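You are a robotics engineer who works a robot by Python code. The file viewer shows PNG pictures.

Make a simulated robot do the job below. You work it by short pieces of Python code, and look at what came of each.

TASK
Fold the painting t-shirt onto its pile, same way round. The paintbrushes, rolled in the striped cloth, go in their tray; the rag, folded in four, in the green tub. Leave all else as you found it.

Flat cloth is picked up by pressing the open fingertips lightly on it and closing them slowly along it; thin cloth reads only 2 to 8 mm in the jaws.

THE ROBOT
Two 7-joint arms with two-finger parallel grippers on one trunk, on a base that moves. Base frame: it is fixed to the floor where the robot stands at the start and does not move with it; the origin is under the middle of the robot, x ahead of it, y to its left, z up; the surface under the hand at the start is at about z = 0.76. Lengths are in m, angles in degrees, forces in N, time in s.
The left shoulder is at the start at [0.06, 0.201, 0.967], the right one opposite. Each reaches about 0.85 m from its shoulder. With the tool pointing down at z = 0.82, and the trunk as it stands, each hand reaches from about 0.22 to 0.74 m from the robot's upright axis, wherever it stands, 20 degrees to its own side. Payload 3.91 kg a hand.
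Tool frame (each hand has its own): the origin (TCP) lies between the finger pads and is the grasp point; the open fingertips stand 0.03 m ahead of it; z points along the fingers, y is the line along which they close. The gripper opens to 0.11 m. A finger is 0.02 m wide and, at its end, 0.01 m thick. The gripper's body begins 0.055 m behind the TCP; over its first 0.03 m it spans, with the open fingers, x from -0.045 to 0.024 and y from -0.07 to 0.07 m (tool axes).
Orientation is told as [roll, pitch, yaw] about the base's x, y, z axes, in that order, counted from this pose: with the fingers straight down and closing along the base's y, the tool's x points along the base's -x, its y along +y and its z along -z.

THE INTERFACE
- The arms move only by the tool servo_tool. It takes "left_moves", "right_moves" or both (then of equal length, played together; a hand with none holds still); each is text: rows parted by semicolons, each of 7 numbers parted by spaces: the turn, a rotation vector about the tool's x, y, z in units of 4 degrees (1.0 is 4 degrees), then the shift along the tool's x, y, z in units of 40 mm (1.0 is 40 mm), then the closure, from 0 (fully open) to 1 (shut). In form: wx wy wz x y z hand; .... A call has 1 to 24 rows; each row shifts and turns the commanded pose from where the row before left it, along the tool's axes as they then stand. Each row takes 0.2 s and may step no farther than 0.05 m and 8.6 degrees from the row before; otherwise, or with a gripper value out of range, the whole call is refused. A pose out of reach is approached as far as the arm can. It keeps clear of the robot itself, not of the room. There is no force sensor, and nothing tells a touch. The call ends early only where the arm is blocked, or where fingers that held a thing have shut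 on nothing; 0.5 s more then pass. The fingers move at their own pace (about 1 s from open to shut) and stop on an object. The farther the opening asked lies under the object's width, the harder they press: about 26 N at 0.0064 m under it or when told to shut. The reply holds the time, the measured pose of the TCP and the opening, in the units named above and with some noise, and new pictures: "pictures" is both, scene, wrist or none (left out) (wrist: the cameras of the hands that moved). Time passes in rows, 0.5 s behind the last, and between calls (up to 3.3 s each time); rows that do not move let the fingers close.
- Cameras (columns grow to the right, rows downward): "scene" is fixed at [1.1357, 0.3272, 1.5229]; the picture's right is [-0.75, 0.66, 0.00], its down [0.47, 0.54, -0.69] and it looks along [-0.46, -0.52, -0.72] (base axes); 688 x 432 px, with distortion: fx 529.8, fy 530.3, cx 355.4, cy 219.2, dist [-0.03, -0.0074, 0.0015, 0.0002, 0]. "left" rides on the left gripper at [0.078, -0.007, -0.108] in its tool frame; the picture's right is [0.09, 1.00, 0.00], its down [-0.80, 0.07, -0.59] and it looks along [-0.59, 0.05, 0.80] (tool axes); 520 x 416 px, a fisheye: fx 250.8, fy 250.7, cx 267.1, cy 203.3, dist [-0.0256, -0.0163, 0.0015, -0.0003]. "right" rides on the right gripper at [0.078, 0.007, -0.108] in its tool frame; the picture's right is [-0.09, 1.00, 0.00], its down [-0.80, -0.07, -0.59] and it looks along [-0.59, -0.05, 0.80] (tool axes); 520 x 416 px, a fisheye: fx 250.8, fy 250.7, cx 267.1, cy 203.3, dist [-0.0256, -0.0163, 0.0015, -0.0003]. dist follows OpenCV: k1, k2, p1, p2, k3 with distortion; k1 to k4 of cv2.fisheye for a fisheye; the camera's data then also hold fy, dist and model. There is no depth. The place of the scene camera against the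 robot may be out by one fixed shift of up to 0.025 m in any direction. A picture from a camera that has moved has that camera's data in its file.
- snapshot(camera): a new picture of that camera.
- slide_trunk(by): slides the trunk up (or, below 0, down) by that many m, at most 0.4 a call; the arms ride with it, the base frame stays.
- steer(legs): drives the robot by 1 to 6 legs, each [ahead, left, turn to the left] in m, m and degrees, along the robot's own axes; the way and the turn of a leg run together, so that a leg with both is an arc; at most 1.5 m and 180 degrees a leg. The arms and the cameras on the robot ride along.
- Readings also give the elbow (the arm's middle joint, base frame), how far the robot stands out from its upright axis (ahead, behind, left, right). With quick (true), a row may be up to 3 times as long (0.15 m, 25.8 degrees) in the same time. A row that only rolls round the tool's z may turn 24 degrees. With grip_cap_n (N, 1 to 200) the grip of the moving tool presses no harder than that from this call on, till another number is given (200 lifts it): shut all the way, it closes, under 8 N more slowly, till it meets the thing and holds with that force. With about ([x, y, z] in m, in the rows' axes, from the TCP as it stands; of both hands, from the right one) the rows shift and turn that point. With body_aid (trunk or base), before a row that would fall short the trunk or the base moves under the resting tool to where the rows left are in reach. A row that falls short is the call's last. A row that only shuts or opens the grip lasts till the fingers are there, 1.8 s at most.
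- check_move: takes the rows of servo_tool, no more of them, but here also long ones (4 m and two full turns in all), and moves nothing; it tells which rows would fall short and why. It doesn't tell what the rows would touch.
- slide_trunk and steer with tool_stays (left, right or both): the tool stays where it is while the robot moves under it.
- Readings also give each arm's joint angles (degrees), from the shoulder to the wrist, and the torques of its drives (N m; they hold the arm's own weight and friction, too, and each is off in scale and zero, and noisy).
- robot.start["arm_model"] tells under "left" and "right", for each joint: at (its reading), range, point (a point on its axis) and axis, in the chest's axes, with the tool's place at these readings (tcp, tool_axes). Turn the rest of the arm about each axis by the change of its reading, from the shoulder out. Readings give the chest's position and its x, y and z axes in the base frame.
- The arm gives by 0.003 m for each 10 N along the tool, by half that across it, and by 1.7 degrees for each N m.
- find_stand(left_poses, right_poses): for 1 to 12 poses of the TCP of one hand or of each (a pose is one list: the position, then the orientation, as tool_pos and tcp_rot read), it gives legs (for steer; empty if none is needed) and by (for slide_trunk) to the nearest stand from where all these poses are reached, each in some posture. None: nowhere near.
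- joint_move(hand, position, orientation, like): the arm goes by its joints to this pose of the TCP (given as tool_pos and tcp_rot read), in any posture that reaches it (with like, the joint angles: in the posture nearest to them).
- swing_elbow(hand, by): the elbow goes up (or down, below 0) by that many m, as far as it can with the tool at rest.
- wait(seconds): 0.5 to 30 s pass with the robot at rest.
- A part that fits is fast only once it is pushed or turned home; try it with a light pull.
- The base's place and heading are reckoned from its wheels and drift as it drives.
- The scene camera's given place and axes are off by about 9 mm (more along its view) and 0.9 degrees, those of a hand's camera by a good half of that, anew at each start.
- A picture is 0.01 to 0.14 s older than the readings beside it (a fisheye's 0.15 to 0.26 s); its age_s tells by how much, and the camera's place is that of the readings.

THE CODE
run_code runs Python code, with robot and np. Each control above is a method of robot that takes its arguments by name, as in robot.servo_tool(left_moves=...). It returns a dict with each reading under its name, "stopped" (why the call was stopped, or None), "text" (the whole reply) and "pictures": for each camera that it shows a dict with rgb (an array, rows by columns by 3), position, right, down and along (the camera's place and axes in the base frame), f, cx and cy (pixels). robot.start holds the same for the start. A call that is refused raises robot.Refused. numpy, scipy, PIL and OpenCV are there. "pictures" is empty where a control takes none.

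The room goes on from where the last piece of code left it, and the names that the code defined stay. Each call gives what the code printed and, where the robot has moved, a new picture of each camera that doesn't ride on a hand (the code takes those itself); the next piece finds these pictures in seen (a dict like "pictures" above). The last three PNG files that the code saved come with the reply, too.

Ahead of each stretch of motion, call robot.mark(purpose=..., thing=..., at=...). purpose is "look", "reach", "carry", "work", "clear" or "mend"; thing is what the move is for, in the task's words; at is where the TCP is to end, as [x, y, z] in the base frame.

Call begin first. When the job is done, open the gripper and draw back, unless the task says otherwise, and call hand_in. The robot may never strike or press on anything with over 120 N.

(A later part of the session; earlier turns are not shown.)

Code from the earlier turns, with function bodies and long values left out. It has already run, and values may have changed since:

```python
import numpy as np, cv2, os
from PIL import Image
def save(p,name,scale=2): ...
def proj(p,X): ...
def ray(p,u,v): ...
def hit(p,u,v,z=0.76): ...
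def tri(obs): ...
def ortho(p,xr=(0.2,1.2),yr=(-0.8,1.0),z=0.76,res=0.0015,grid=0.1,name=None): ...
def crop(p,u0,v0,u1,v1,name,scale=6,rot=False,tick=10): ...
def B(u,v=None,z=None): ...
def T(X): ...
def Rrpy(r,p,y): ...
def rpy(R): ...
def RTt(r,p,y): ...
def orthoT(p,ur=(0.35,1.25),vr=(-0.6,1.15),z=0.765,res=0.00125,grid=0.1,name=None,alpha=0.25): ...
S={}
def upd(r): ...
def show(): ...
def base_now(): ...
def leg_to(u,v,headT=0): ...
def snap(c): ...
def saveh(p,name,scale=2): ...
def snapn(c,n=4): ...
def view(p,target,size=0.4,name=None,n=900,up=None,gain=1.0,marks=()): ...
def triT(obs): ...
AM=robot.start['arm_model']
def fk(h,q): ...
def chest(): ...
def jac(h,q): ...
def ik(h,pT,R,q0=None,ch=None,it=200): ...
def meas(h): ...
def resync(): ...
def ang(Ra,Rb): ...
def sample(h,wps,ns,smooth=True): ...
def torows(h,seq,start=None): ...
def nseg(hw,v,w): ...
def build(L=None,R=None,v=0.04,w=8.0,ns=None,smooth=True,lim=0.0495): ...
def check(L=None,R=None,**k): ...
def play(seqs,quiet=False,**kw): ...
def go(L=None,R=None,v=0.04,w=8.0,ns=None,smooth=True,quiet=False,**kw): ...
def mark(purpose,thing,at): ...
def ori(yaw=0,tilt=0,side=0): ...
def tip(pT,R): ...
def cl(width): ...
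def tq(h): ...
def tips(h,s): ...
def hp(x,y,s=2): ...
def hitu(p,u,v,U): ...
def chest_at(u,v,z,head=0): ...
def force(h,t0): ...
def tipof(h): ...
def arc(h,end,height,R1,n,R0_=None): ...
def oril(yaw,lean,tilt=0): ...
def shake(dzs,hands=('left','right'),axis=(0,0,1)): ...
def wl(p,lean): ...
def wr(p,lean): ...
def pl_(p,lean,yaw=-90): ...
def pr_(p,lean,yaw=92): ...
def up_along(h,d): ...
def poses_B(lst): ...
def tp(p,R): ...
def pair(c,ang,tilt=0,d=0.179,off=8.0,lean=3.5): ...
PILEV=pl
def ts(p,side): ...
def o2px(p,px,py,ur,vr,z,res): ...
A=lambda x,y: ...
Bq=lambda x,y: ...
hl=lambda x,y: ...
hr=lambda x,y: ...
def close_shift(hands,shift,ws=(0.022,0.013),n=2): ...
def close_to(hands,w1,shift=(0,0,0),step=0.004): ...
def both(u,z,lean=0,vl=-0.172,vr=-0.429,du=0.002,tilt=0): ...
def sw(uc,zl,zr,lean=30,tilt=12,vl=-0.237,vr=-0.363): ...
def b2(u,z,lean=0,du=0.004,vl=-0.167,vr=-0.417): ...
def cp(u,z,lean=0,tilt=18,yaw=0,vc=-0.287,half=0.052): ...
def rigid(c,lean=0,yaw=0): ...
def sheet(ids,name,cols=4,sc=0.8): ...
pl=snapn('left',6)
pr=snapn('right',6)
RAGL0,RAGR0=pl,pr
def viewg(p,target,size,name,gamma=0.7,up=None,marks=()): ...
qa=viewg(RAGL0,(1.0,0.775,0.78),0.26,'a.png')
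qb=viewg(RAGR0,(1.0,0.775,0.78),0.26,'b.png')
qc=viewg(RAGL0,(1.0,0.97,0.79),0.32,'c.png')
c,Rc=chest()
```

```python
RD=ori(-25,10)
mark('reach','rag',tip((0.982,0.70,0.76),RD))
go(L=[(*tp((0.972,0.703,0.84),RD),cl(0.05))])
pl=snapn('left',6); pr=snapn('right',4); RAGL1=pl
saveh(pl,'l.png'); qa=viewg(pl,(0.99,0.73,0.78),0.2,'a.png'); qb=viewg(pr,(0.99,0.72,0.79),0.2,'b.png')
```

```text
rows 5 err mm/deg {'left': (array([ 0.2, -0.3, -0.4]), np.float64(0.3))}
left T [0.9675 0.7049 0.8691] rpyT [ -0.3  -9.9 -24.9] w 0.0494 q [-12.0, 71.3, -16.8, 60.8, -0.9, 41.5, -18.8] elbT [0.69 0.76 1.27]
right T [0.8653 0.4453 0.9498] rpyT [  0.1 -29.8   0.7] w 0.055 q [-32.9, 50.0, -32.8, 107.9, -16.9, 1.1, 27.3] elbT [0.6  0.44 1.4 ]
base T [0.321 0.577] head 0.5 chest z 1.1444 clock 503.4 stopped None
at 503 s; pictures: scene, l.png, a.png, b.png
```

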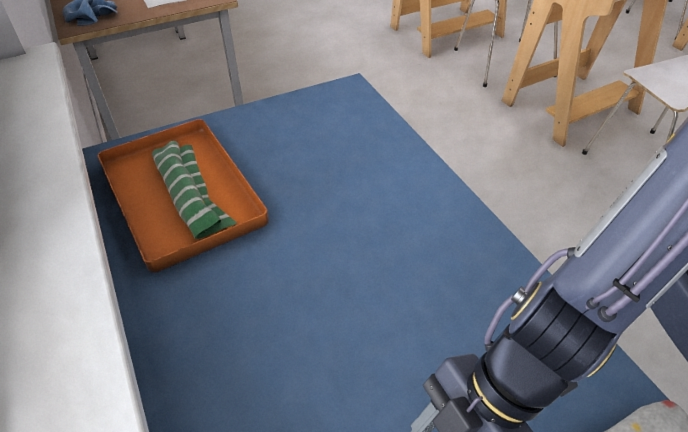

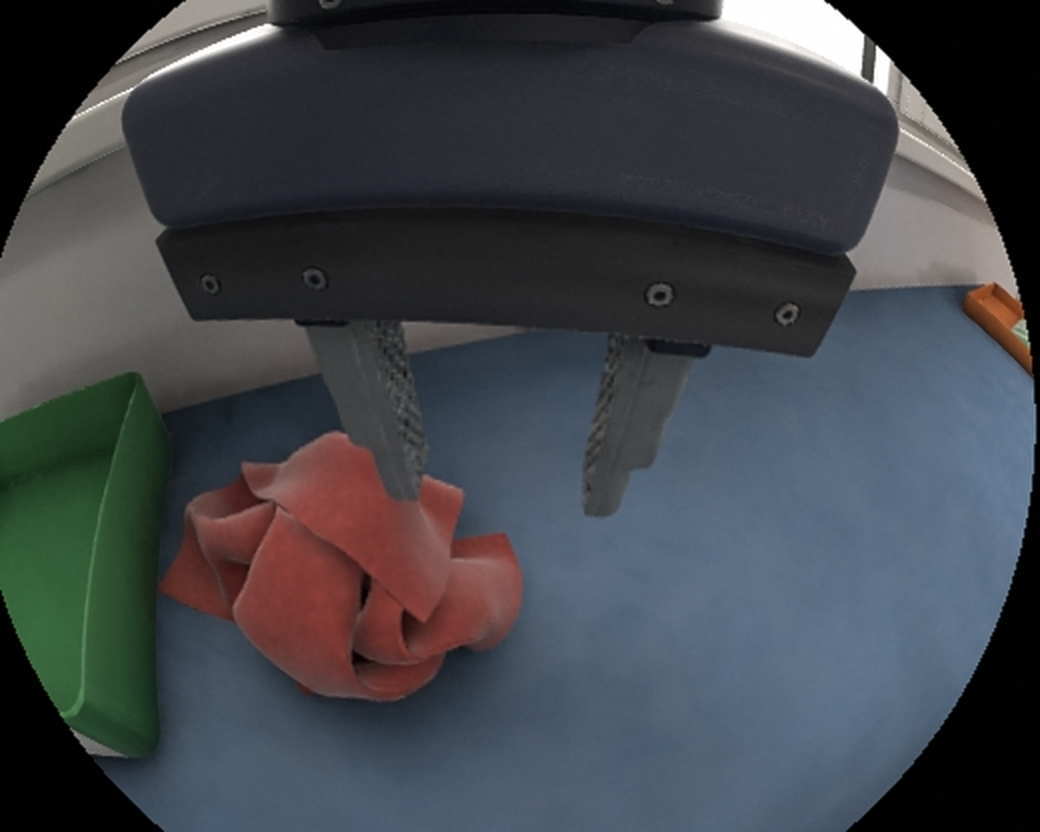

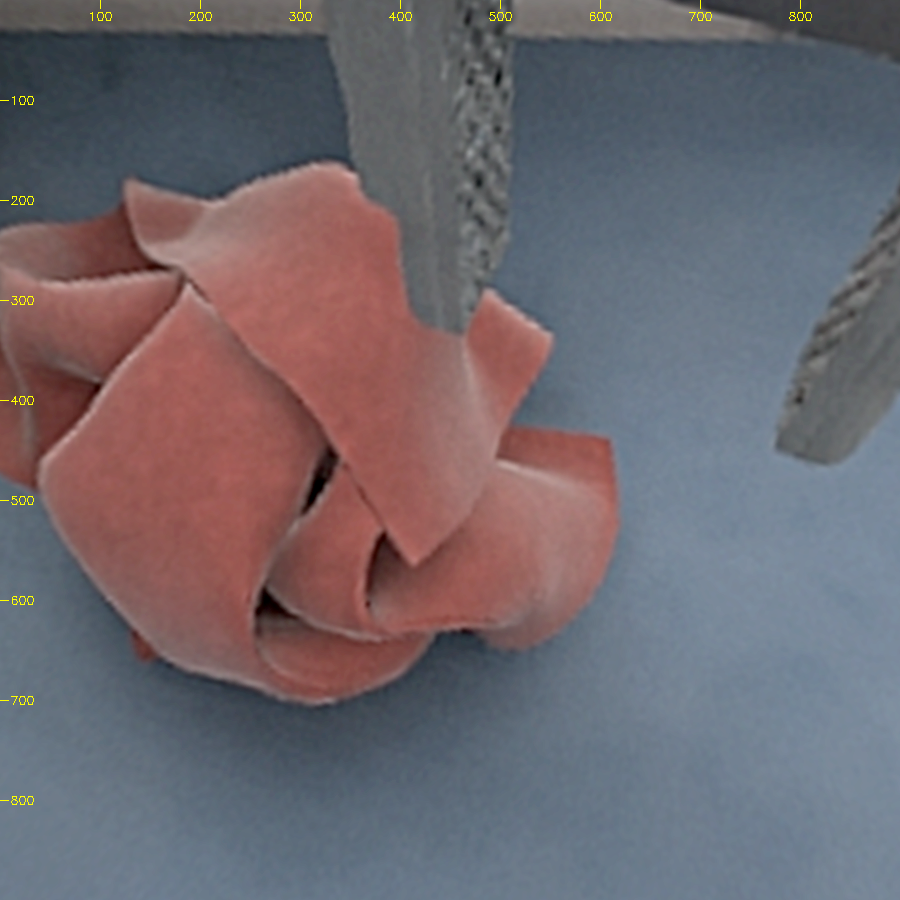

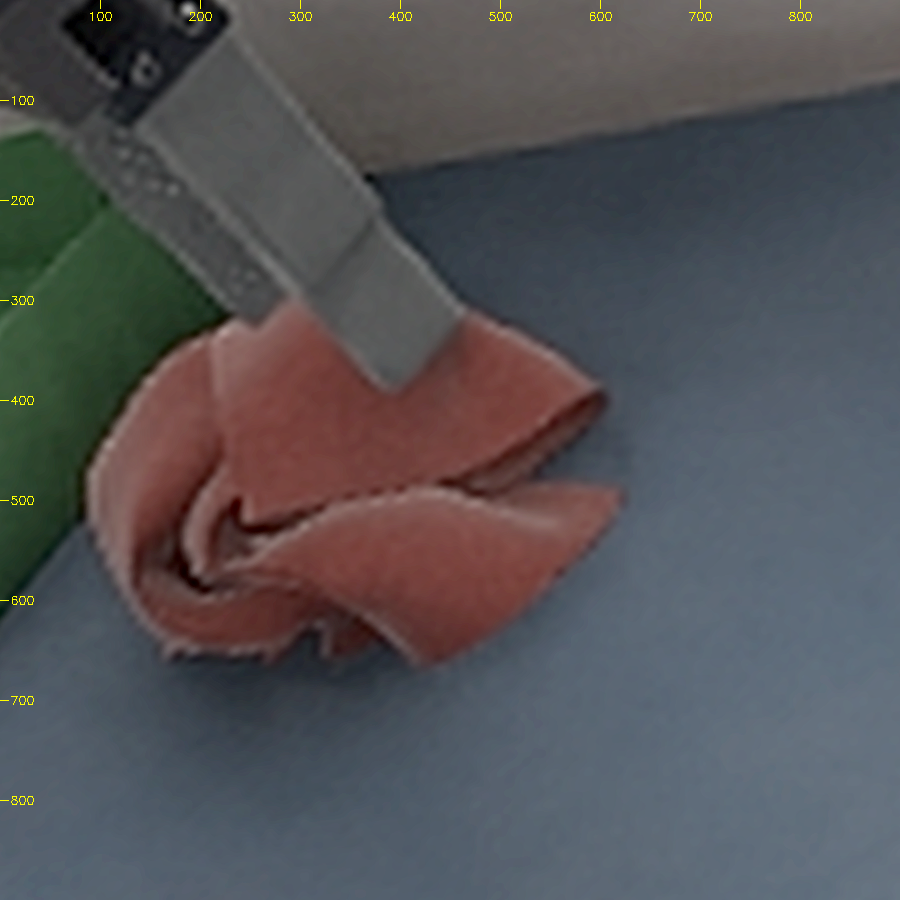

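```python
print('D',triT([(qa,610,439),(qb,624,492)]),'E',triT([(qa,416,565),(qb,245,527)]),'fold',triT([(qa,553,336),(qb,606,395)]))
a=orthoT(RAGL1,(0.90,1.06),(0.65,0.81),z=0.765,res=0.0002,grid=0.01,name='a.png',alpha=0.2)
b=orthoT(pr,(0.90,1.06),(0.65,0.81),z=0.765,res=0.0002,grid=0.01,name='b.png',alpha=0.2)
for yaw in (-75,-90):
    R_=ori(yaw,0); print(ik('left',tip((0.982,0.70,0.76),R_),R_))
```

```text
D (array([1.0011, 0.6904, 0.7659]), array([0.0001, 0.0001])) E (array([0.9473, 0.7385, 0.8098]), array([0.0013, 0.0013])) fold (array([1.0259, 0.7032, 0.7741]), array([0.0005, 0.0005]))
(array([ -5.3,  90.2,  -8.4,  32.8, -13.5,  59.5, -63.1]), 0.0001)
(array([ -4.5,  90.1,  -5.6,  32.7, -16.7,  59.7, -77.1]), 0.0)
at 503 s; pictures: a.png, b.png
```

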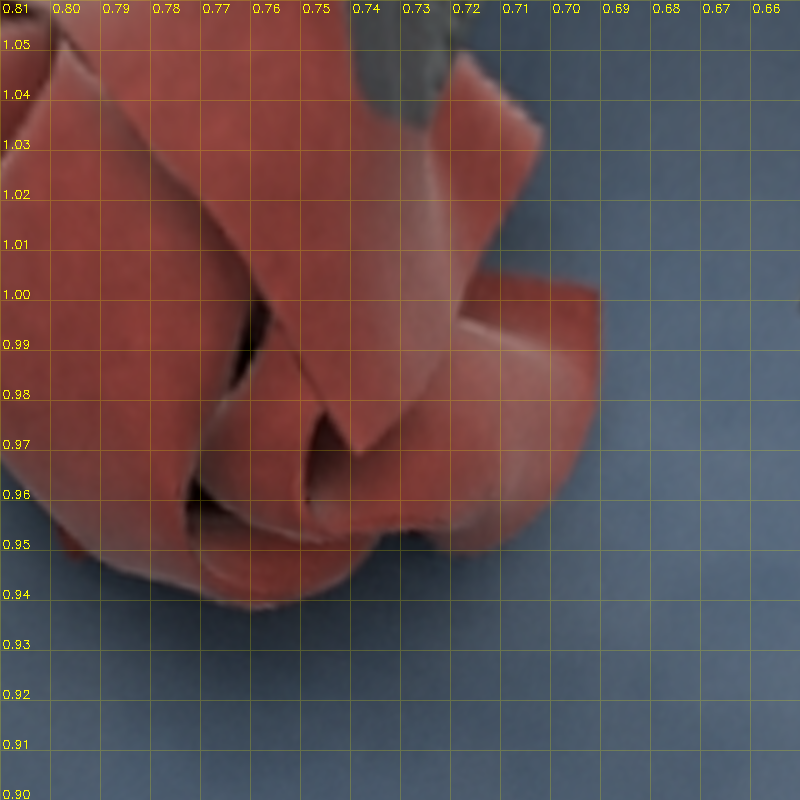

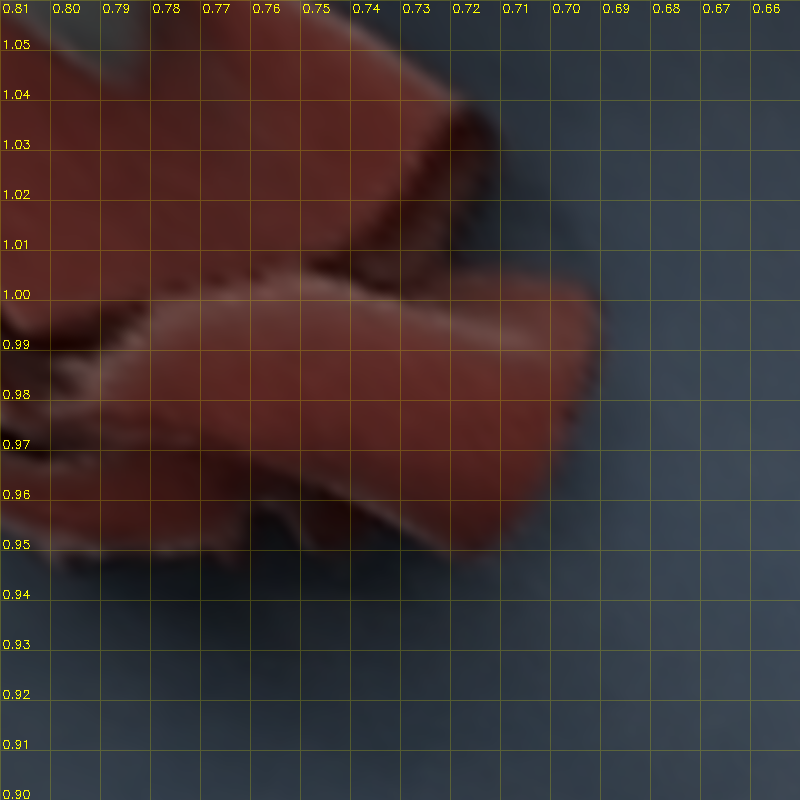

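```python
RD=ori(-90,0)
mark('reach','rag',tip((0.980,0.699,0.76),RD))
go(L=[(*tp((0.980,0.696,0.80),RD),cl(0.055)),(*tp((0.980,0.699,0.7596),RD),cl(0.055))],ns=[9,4])
pl=snap('left'); saveh(pl,'l0.png')
close_to(['left'],0.026,(0,0,0))
pl=snap('left'); pr=snap('right'); saveh(pl,'l.png'); viewg(pr,(0.99,0.72,0.79),0.2,'b.png')
```

```text
rows 13 err mm/deg {'left': (array([ 0.1, -0. ,  0.4]), np.float64(0.2))}
left T [0.9801 0.699  0.79  ] rpyT [  0.   -0.2 -89.9] w 0.0536 q [-4.6, 89.2, -5.5, 34.7, -16.7, 58.6, -76.8] elbT [0.72 0.76 1.16]
right T [0.8653 0.4453 0.9499] rpyT [  0.1 -29.8   0.7] w 0.055 q [-32.9, 50.0, -32.9, 107.9, -16.9, 1.1, 27.3] elbT [0.6  0.44 1.4 ]
base T [0.321 0.577] head 0.5 chest z 1.1444 clock 506.4 stopped None
widths 0.0254 0.055
at 510 s; pictures: scene, l0.png, l.png, b.png
```

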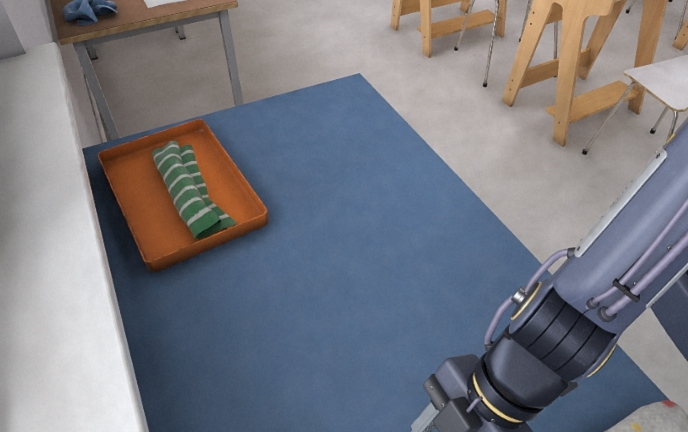

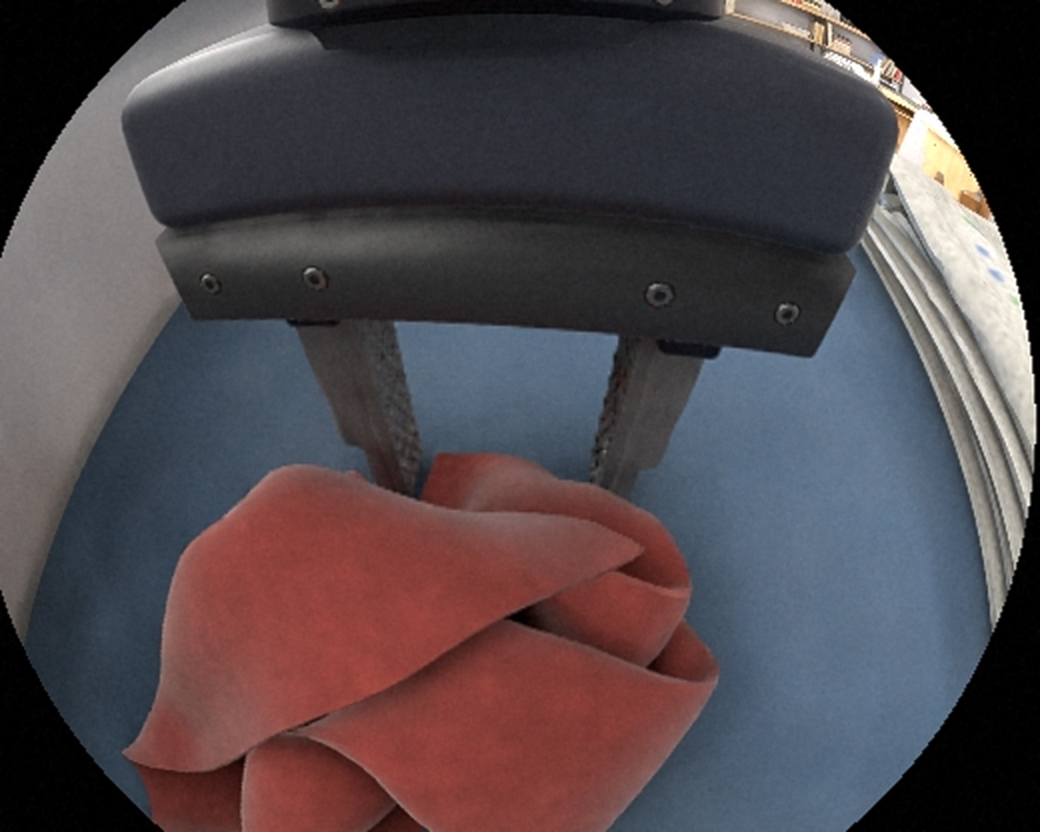

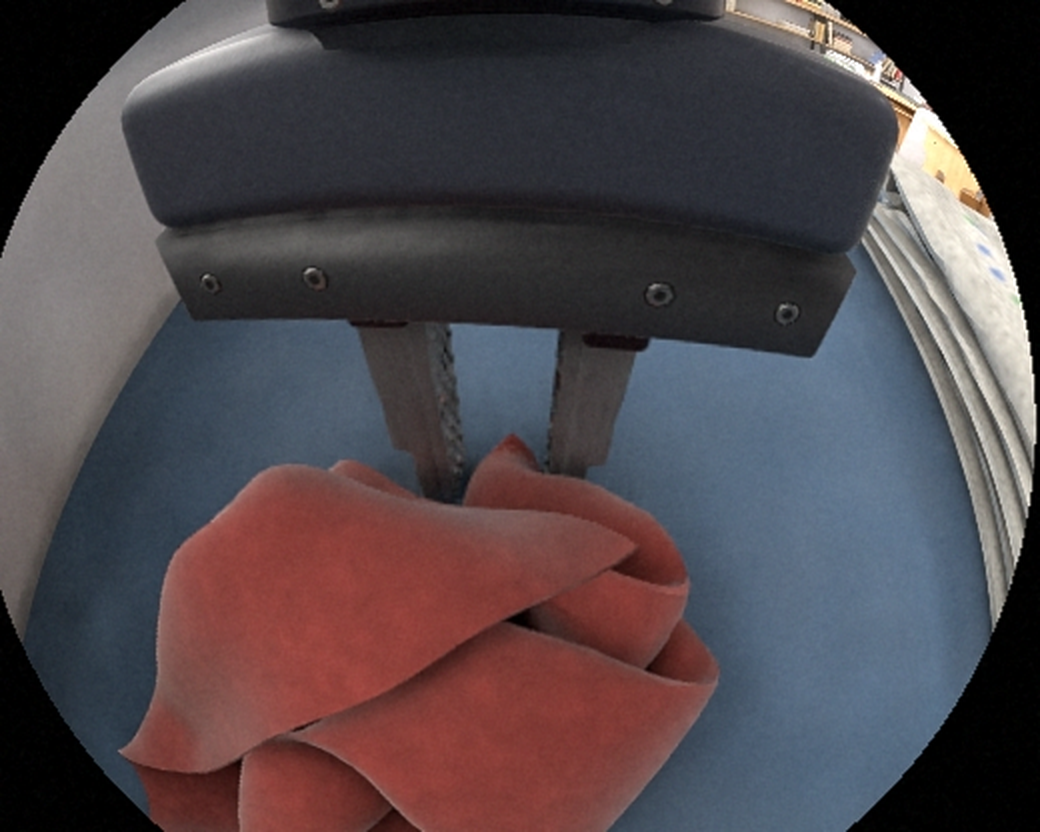

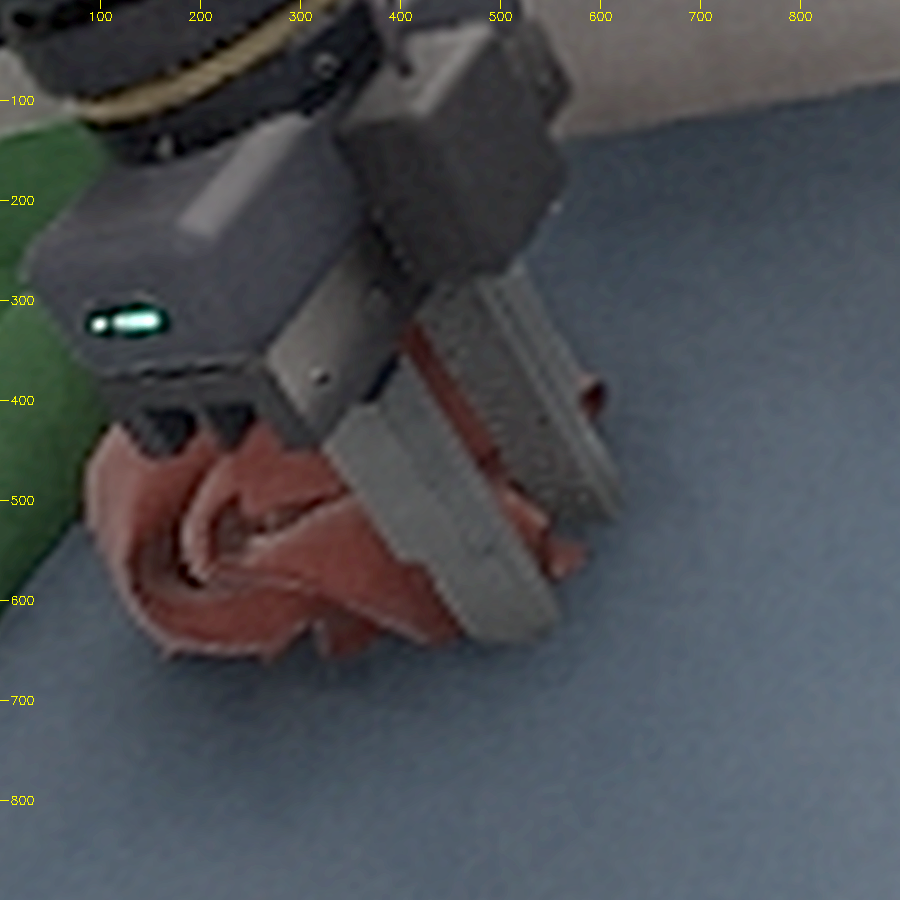

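```python
close_shift(['left'],(0,0.002,0),ws=(0.019,0.013))
if S['left_width']>0.0015:
    mark('work','rag',(0.955,0.63,0.87))
    go(L=[((0.978,0.69,0.81),None,None),((0.955,0.63,0.87),None,None)],ns=[3,4])
pl=snap('left'); pr=snapn('right',3); saveh(pl,'l.png'); viewg(pr,(0.98,0.70,0.80),0.3,'b.png')
```

```text
widths 0.0026 0.055
rows 7 err mm/deg {'left': (array([-0.2, -0.7, -0.1]), np.float64(0.2))}
left T [0.9548 0.6293 0.8699] rpyT [ -0.2  -0.1 -89.9] w 0.0026 q [-14.3, 79.0, -5.4, 46.9, -16.4, 59.9, -68.2] elbT [0.7  0.73 1.23]
right T [0.8653 0.4451 0.9498] rpyT [  0.1 -29.8   0.7] w 0.055 q [-32.9, 50.0, -32.8, 107.9, -16.9, 1.1, 27.3] elbT [0.6  0.44 1.4 ]
base T [0.321 0.577] head 0.5 chest z 1.1443 clock 514.2 stopped None
at 515 s; pictures: scene, l.png, b.png
```

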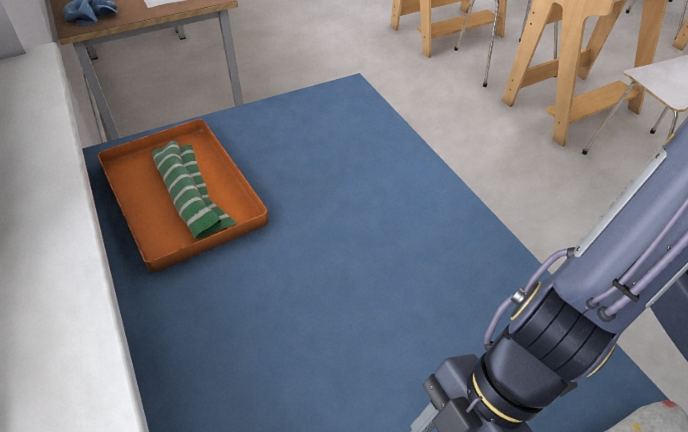

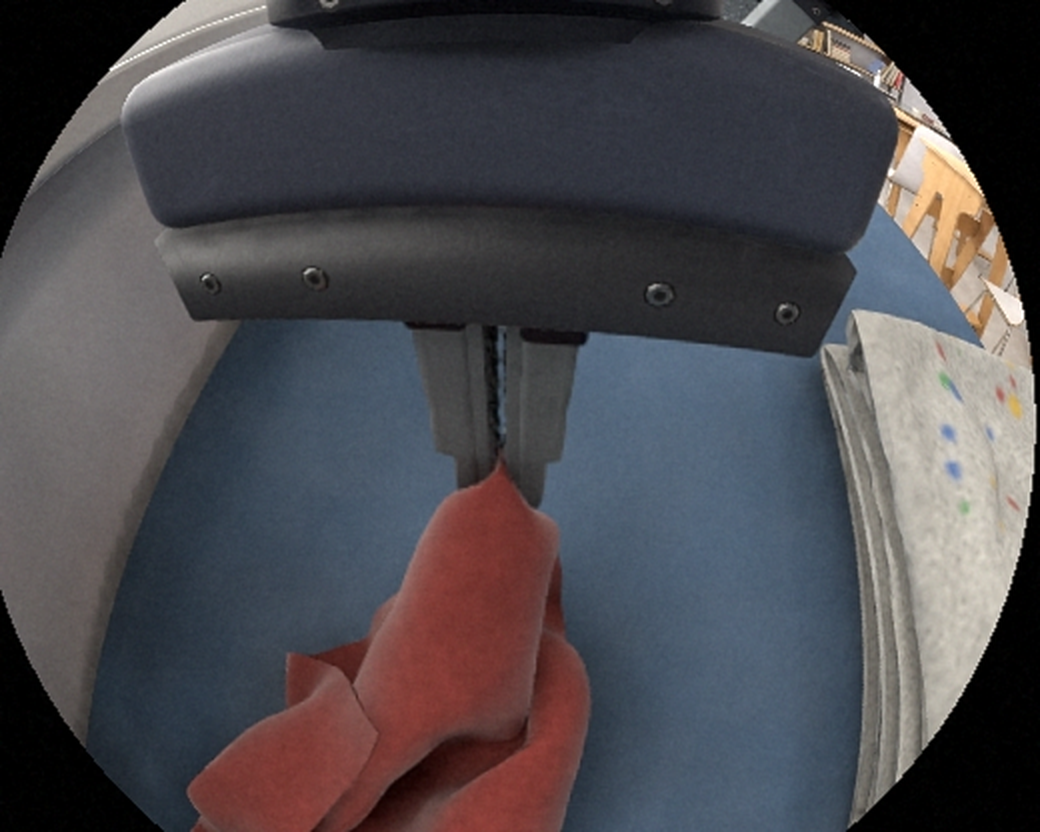

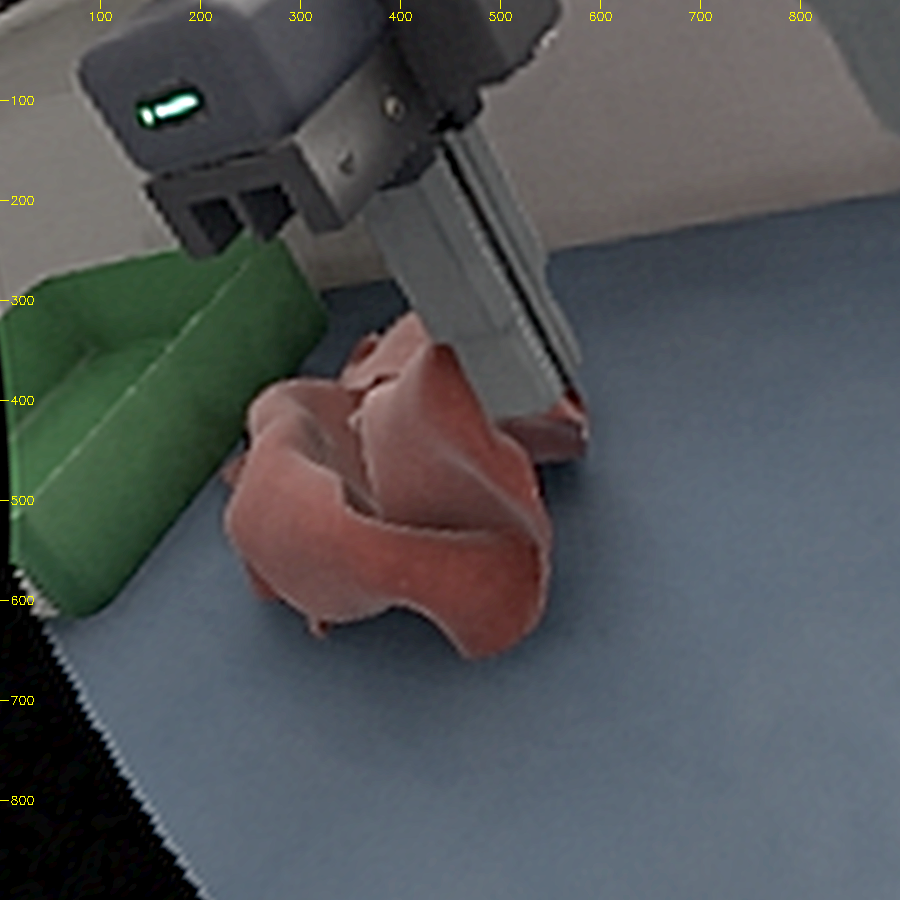

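```python
L=[((0.92,0.63,1.05),oril(-90,10),None),((0.89,0.64,1.27),oril(-90,25),None)]
R=[((0.865,0.41,0.97),ori(45,40),None),((0.87,0.41,0.99),ori(85,50),cl(0.05))]
r=check(L=L,R=R); print(r['text'][:300])
if 'every row' in r['text']:
    mark('work','rag',(0.89,0.64,1.27))
    go(L=L,R=R,ns=[7,8])
    pl=snap('left'); pr=snapn('right',3); saveh(pl,'l.png'); saveh(pr,'r.png')
```

```text
rows [6, 6] | every row is in reach
every row is in reach
rows 15 err mm/deg {'left': (array([ 0.4, -0.2,  0. ]), np.float64(0.3)), 'right': (array([ 0.3, -0.8,  0.2]), np.float64(0.3))}
left T [0.8904 0.6398 1.27  ] rpyT [ 24.7   0.  -90.1] w 0.0026 q [-35.7, 31.7, -9.7, 66.5, -24.5, 69.5, -60.8] elbT [0.52 0.78 1.45]
right T [0.8703 0.4092 0.9902] rpyT [  0.3 -50.   84.5] w 0.0491 q [52.0, 70.8, 70.3, 82.8, -38.6, 60.1, -72.5] elbT [0.58 0.11 1.16]
base T [0.321 0.577] head 0.5 chest z 1.1438 clock 518.7 stopped None
at 520 s; pictures: scene, l.png, r.png
```

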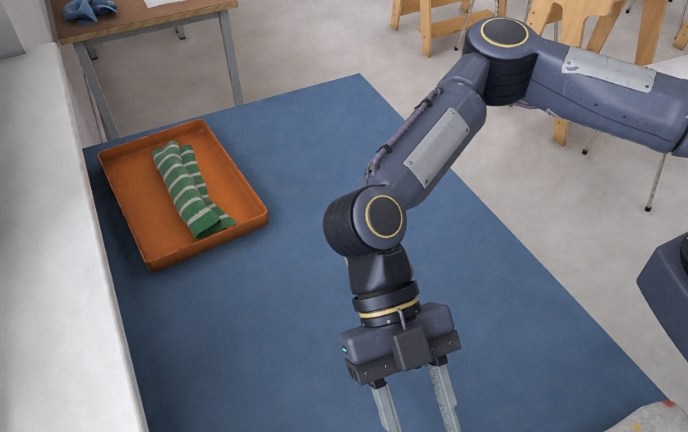

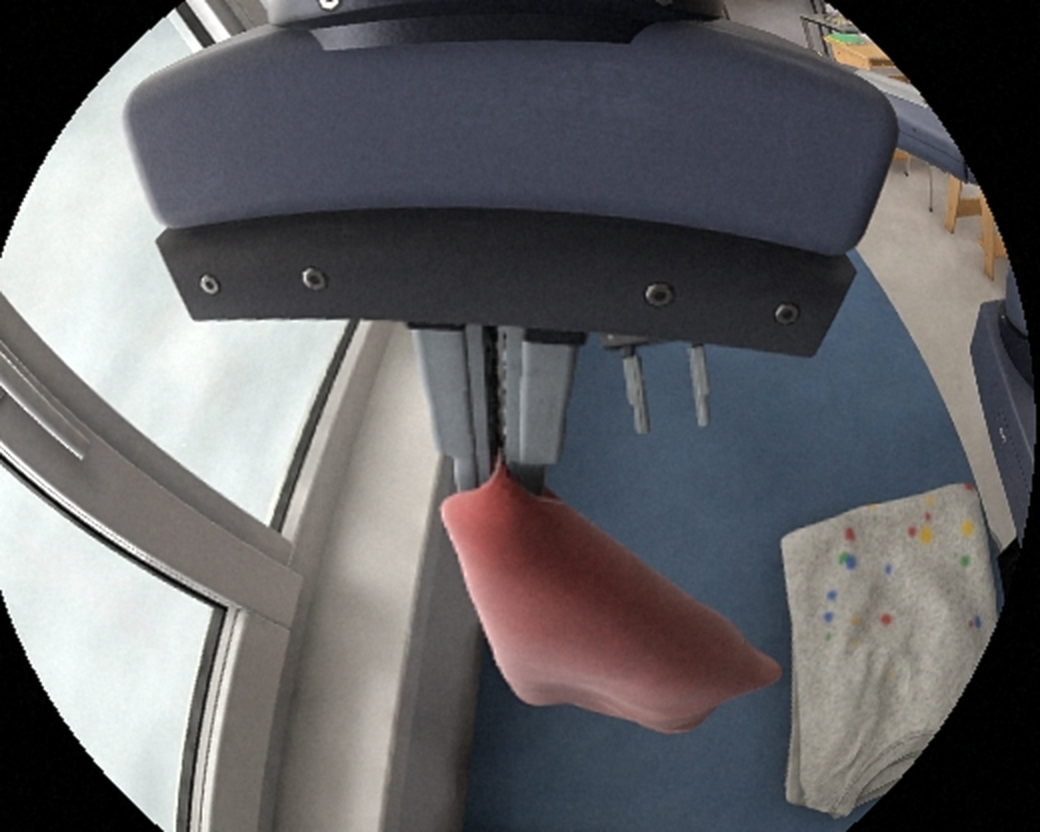

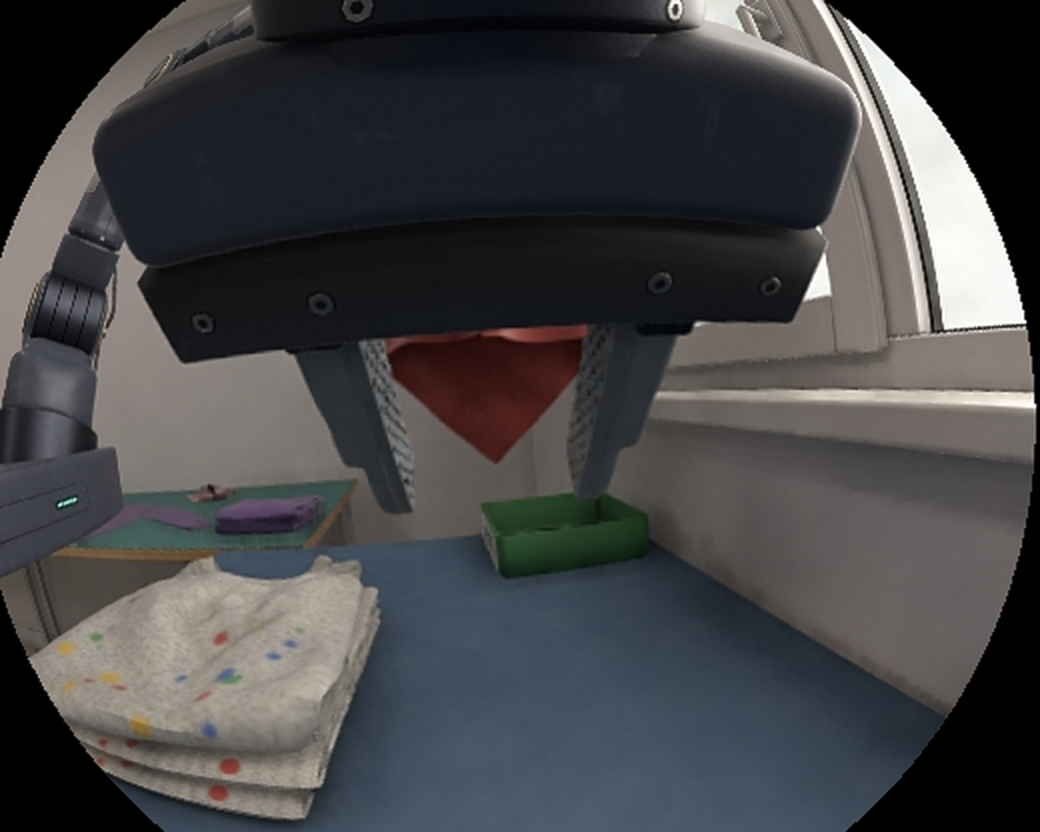

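```python
mark('carry','rag',(0.76,0.29,1.27))
upd(robot.steer(legs=[leg_to(0.19,0.24,0)])); resync(); show()
ps=snapn('scene',4); pr=snapn('right',3); pl=snap('left')
save(ps,'s.png'); saveh(pr,'r.png'); saveh(pl,'l.png')
```

```text
left T [0.7615 0.3046 1.27  ] rpyT [ 25.   -0.1 -90.3] w 0.0026 q [-35.8, 31.4, -9.8, 67.0, -24.6, 68.9, -60.5] elbT [0.4  0.45 1.45]
right T [0.7408 0.0735 0.9896] rpyT [  0.3 -50.   84.3] w 0.0491 q [52.1, 70.9, 70.3, 82.8, -38.6, 60.1, -72.6] elbT [ 0.45 -0.23  1.16]
base T [0.188 0.247] head 0.4 chest z 1.1438 clock 522.7 stopped None
at 527 s; pictures: scene, s.png, r.png, l.png
```

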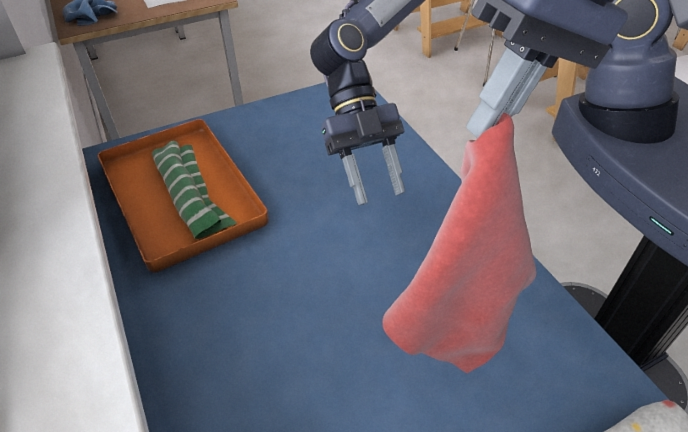

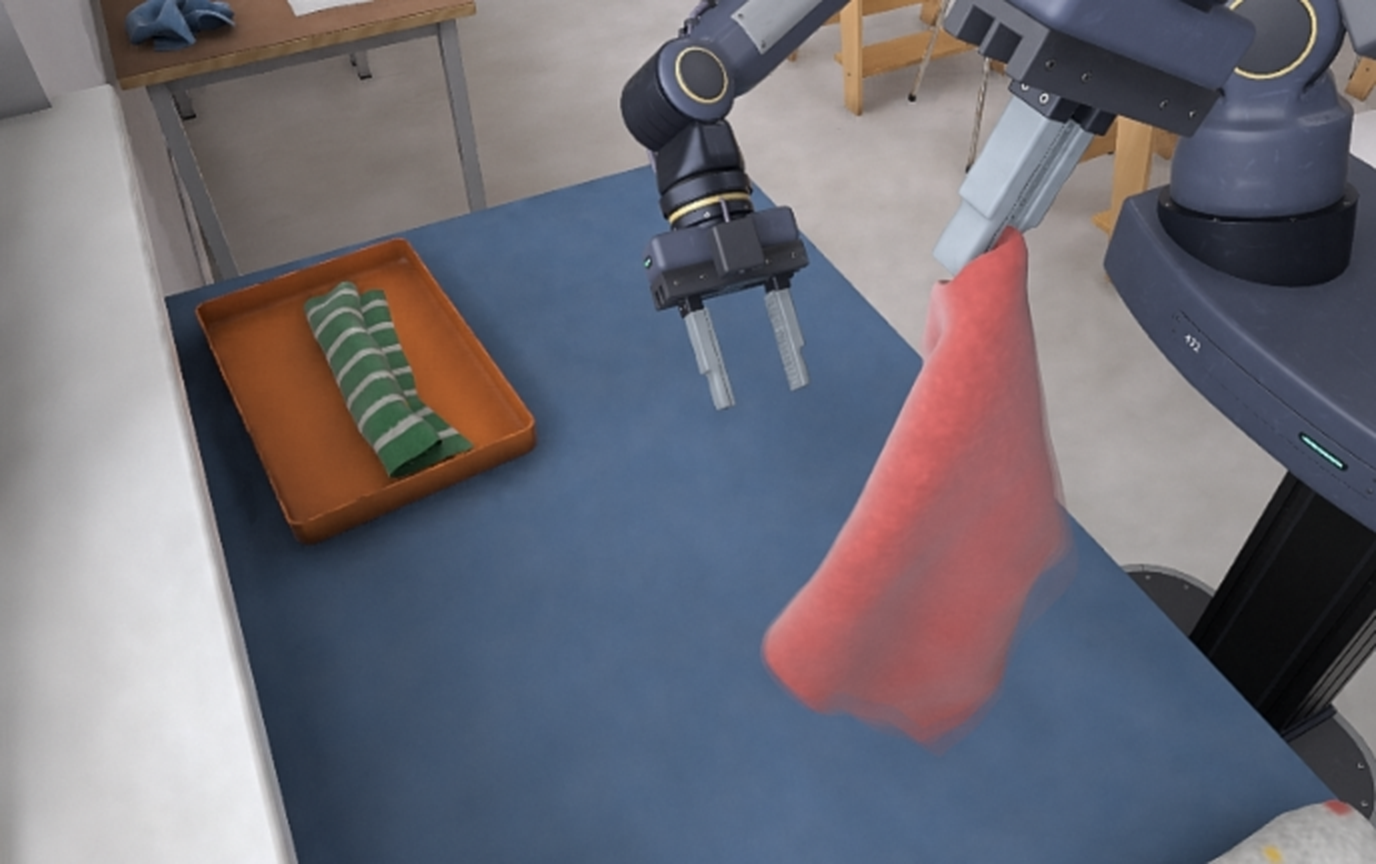

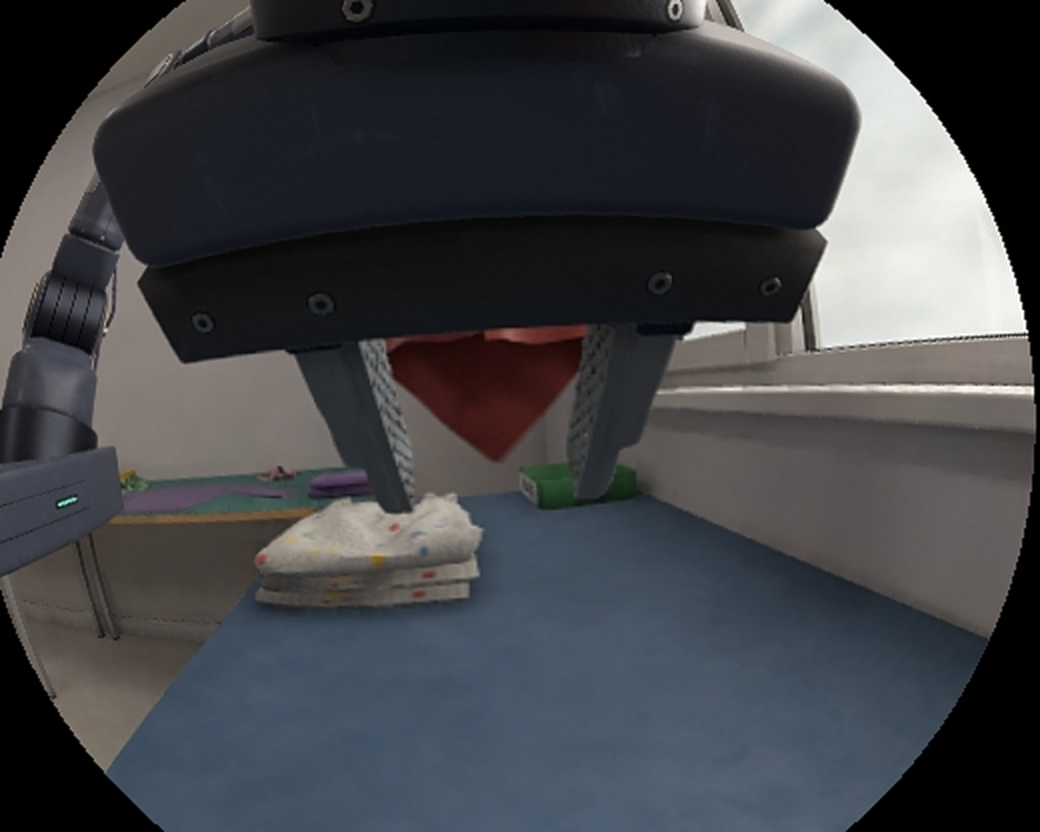

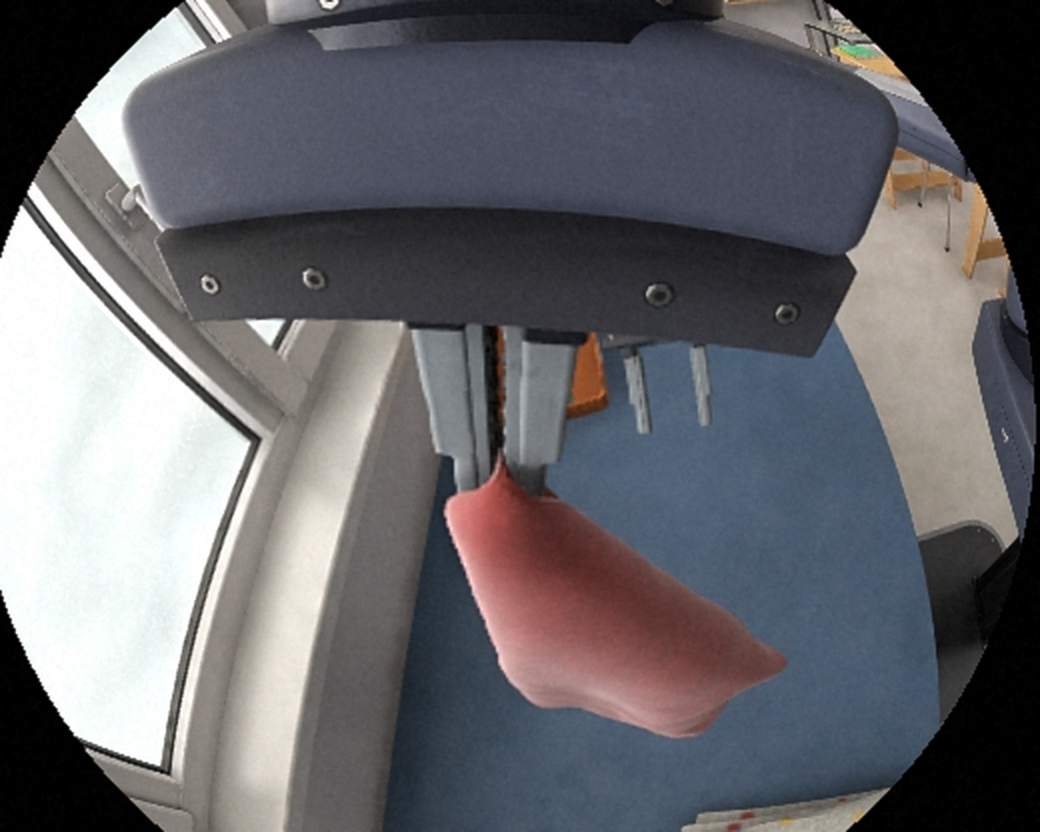

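```python
print(T(pr['position']),T(ray(pr,*hp(497,460))))
mark('work','rag',(0.76,0.305,1.165))
go(L=[((0.761,0.305,1.165),None,None)],ns=[6])
prs=[snap('right') for i in range(4)]; ps=snap('scene')
save(ps,'s.png'); saveh(prs[-1],'r.png'); viewg(prs[-1],(0.77,0.28,0.90),0.25,'a.png',up=(0,0,1))
```

```text
[ 0.72180835 -0.05769802  0.9998    ] [ 0.12636771  0.98298423 -0.13331619]
rows 6 err mm/deg {'left': (array([ 0.1, -0.1,  0.9]), np.float64(0.0))}
left T [0.7611 0.3049 1.1659] rpyT [ 25.   -0.1 -90.3] w 0.0026 q [-33.6, 33.7, -11.1, 82.4, -27.3, 51.4, -54.9] elbT [0.41 0.45 1.44]
right T [0.7411 0.0743 0.9897] rpyT [  0.3 -50.   84.3] w 0.0491 q [52.0, 70.9, 70.3, 82.8, -38.6, 60.1, -72.6] elbT [ 0.45 -0.23  1.16]
base T [0.188 0.248] head 0.4 chest z 1.1438 clock 528.9 stopped None
at 530 s; pictures: scene, s.png, r.png, a.png
```

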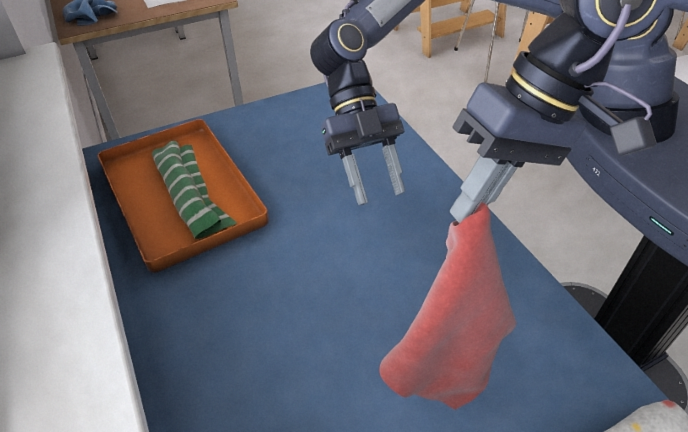

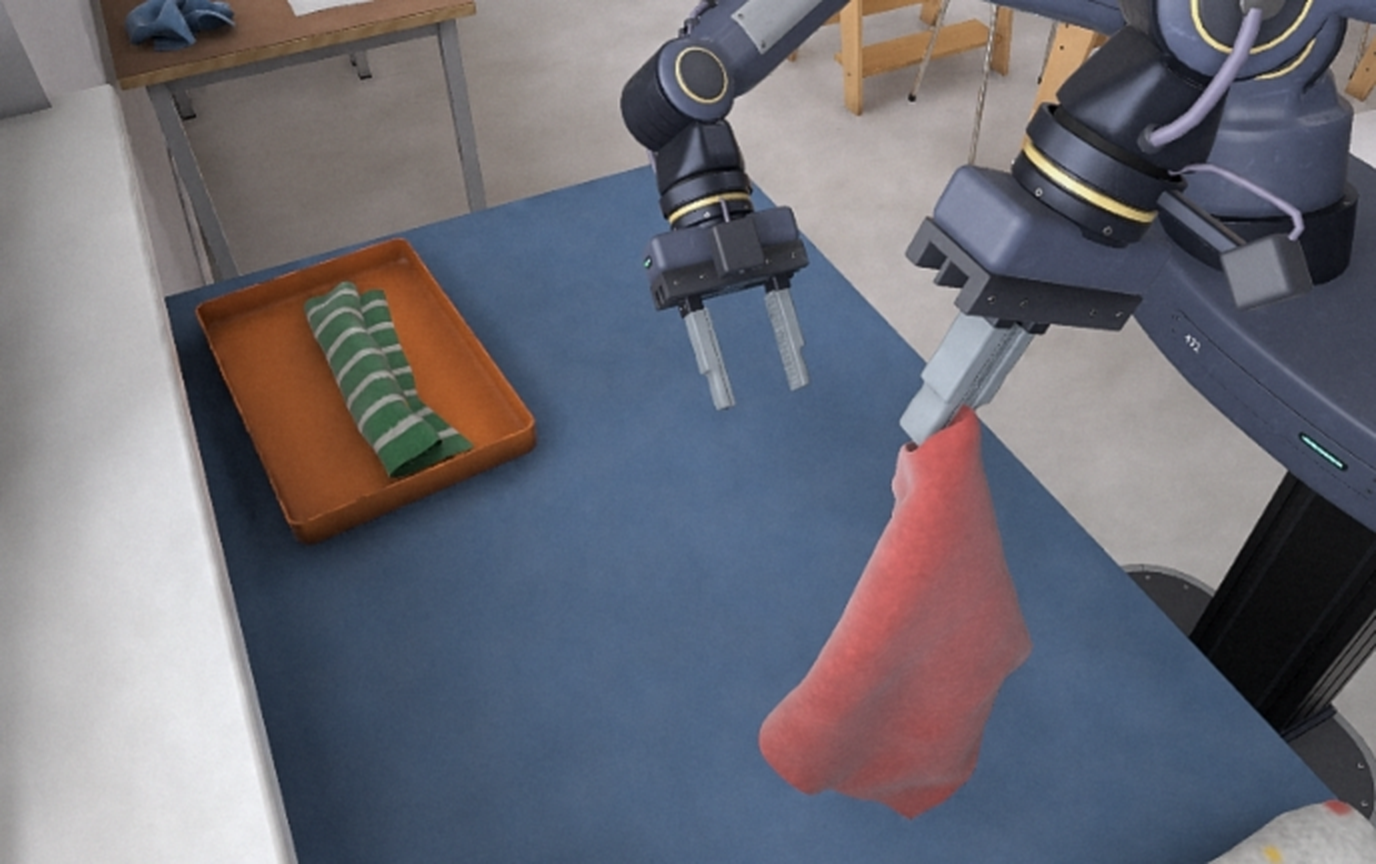

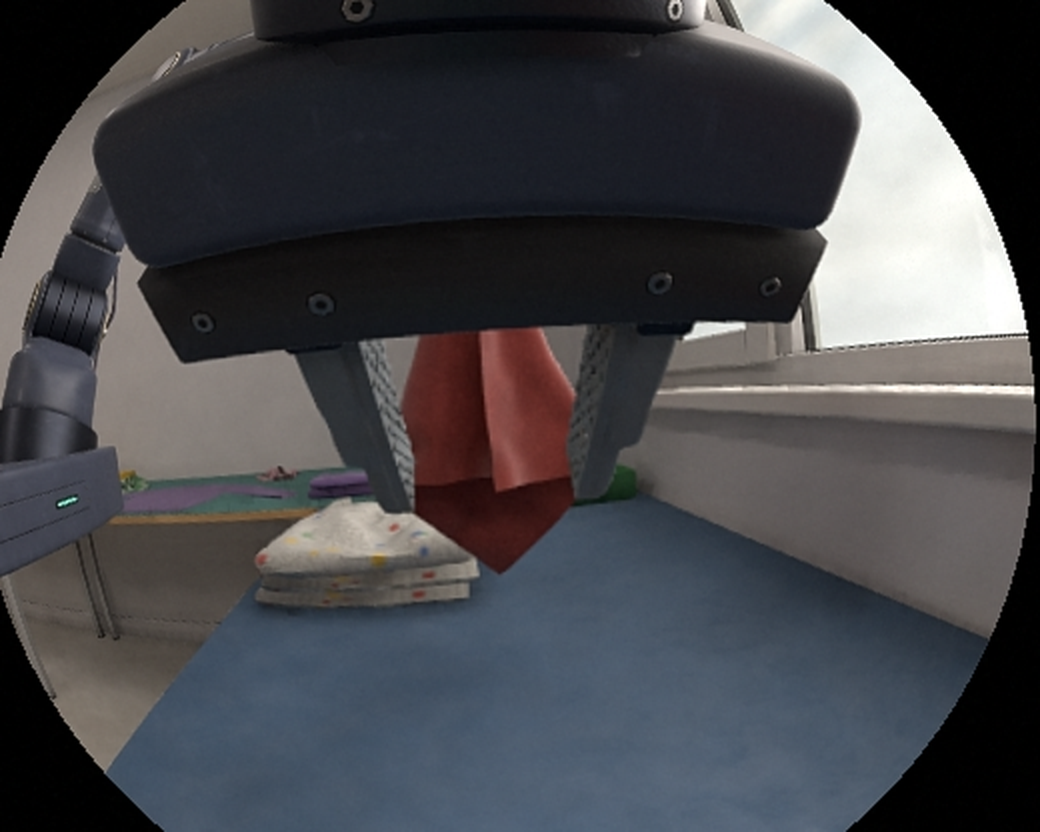

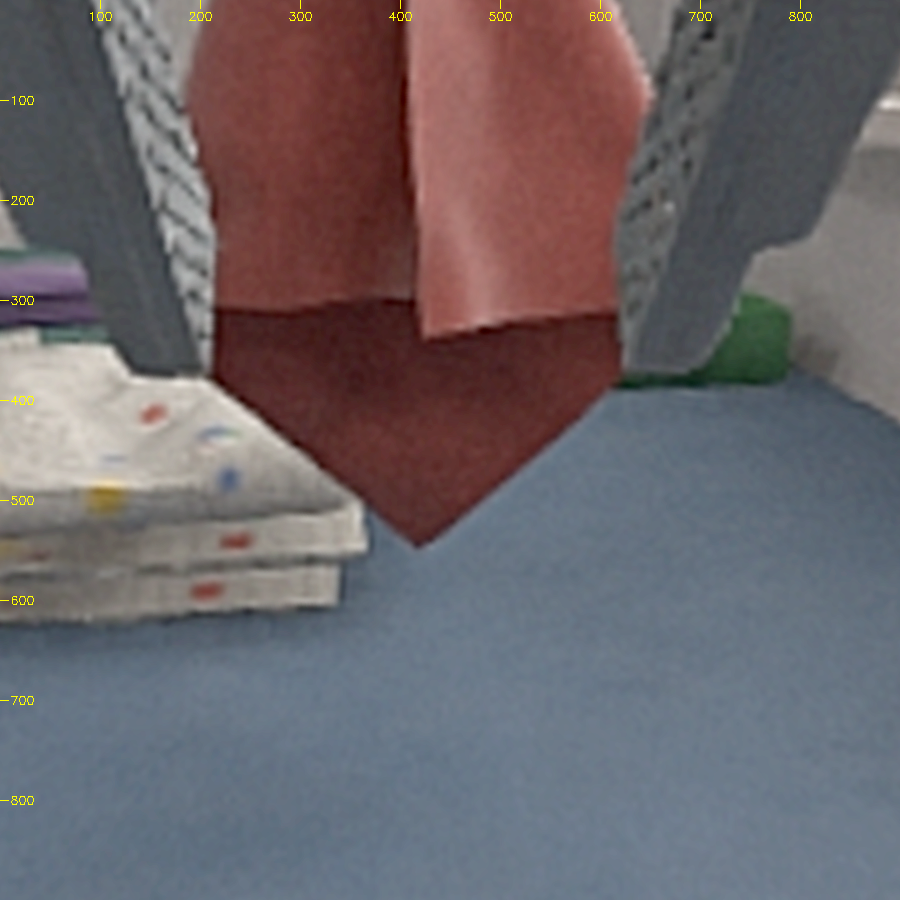

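```python
pr_hi=dict(pr); pr_hi['position']=np.array(pr['position'])-np.array([0,0,0.1041])
pr_lo=snap('right')
qh=viewg(pr_hi,(0.77,0.28,0.89),0.2,'a.png',up=(0,0,1)); qlo=viewg(pr_lo,(0.77,0.28,0.89),0.2,'b.png',up=(0,0,1))
ims=[np.ascontiguousarray(p['rgb'][::-1,::-1][160:300,190:310]) for p in prs+[pr_lo]]
Image.fromarray(np.hstack(ims)).resize((1800,420),Image.LANCZOS).save('c.png')
```

```text
at 530 s; pictures: a.png, b.png, c.png
```

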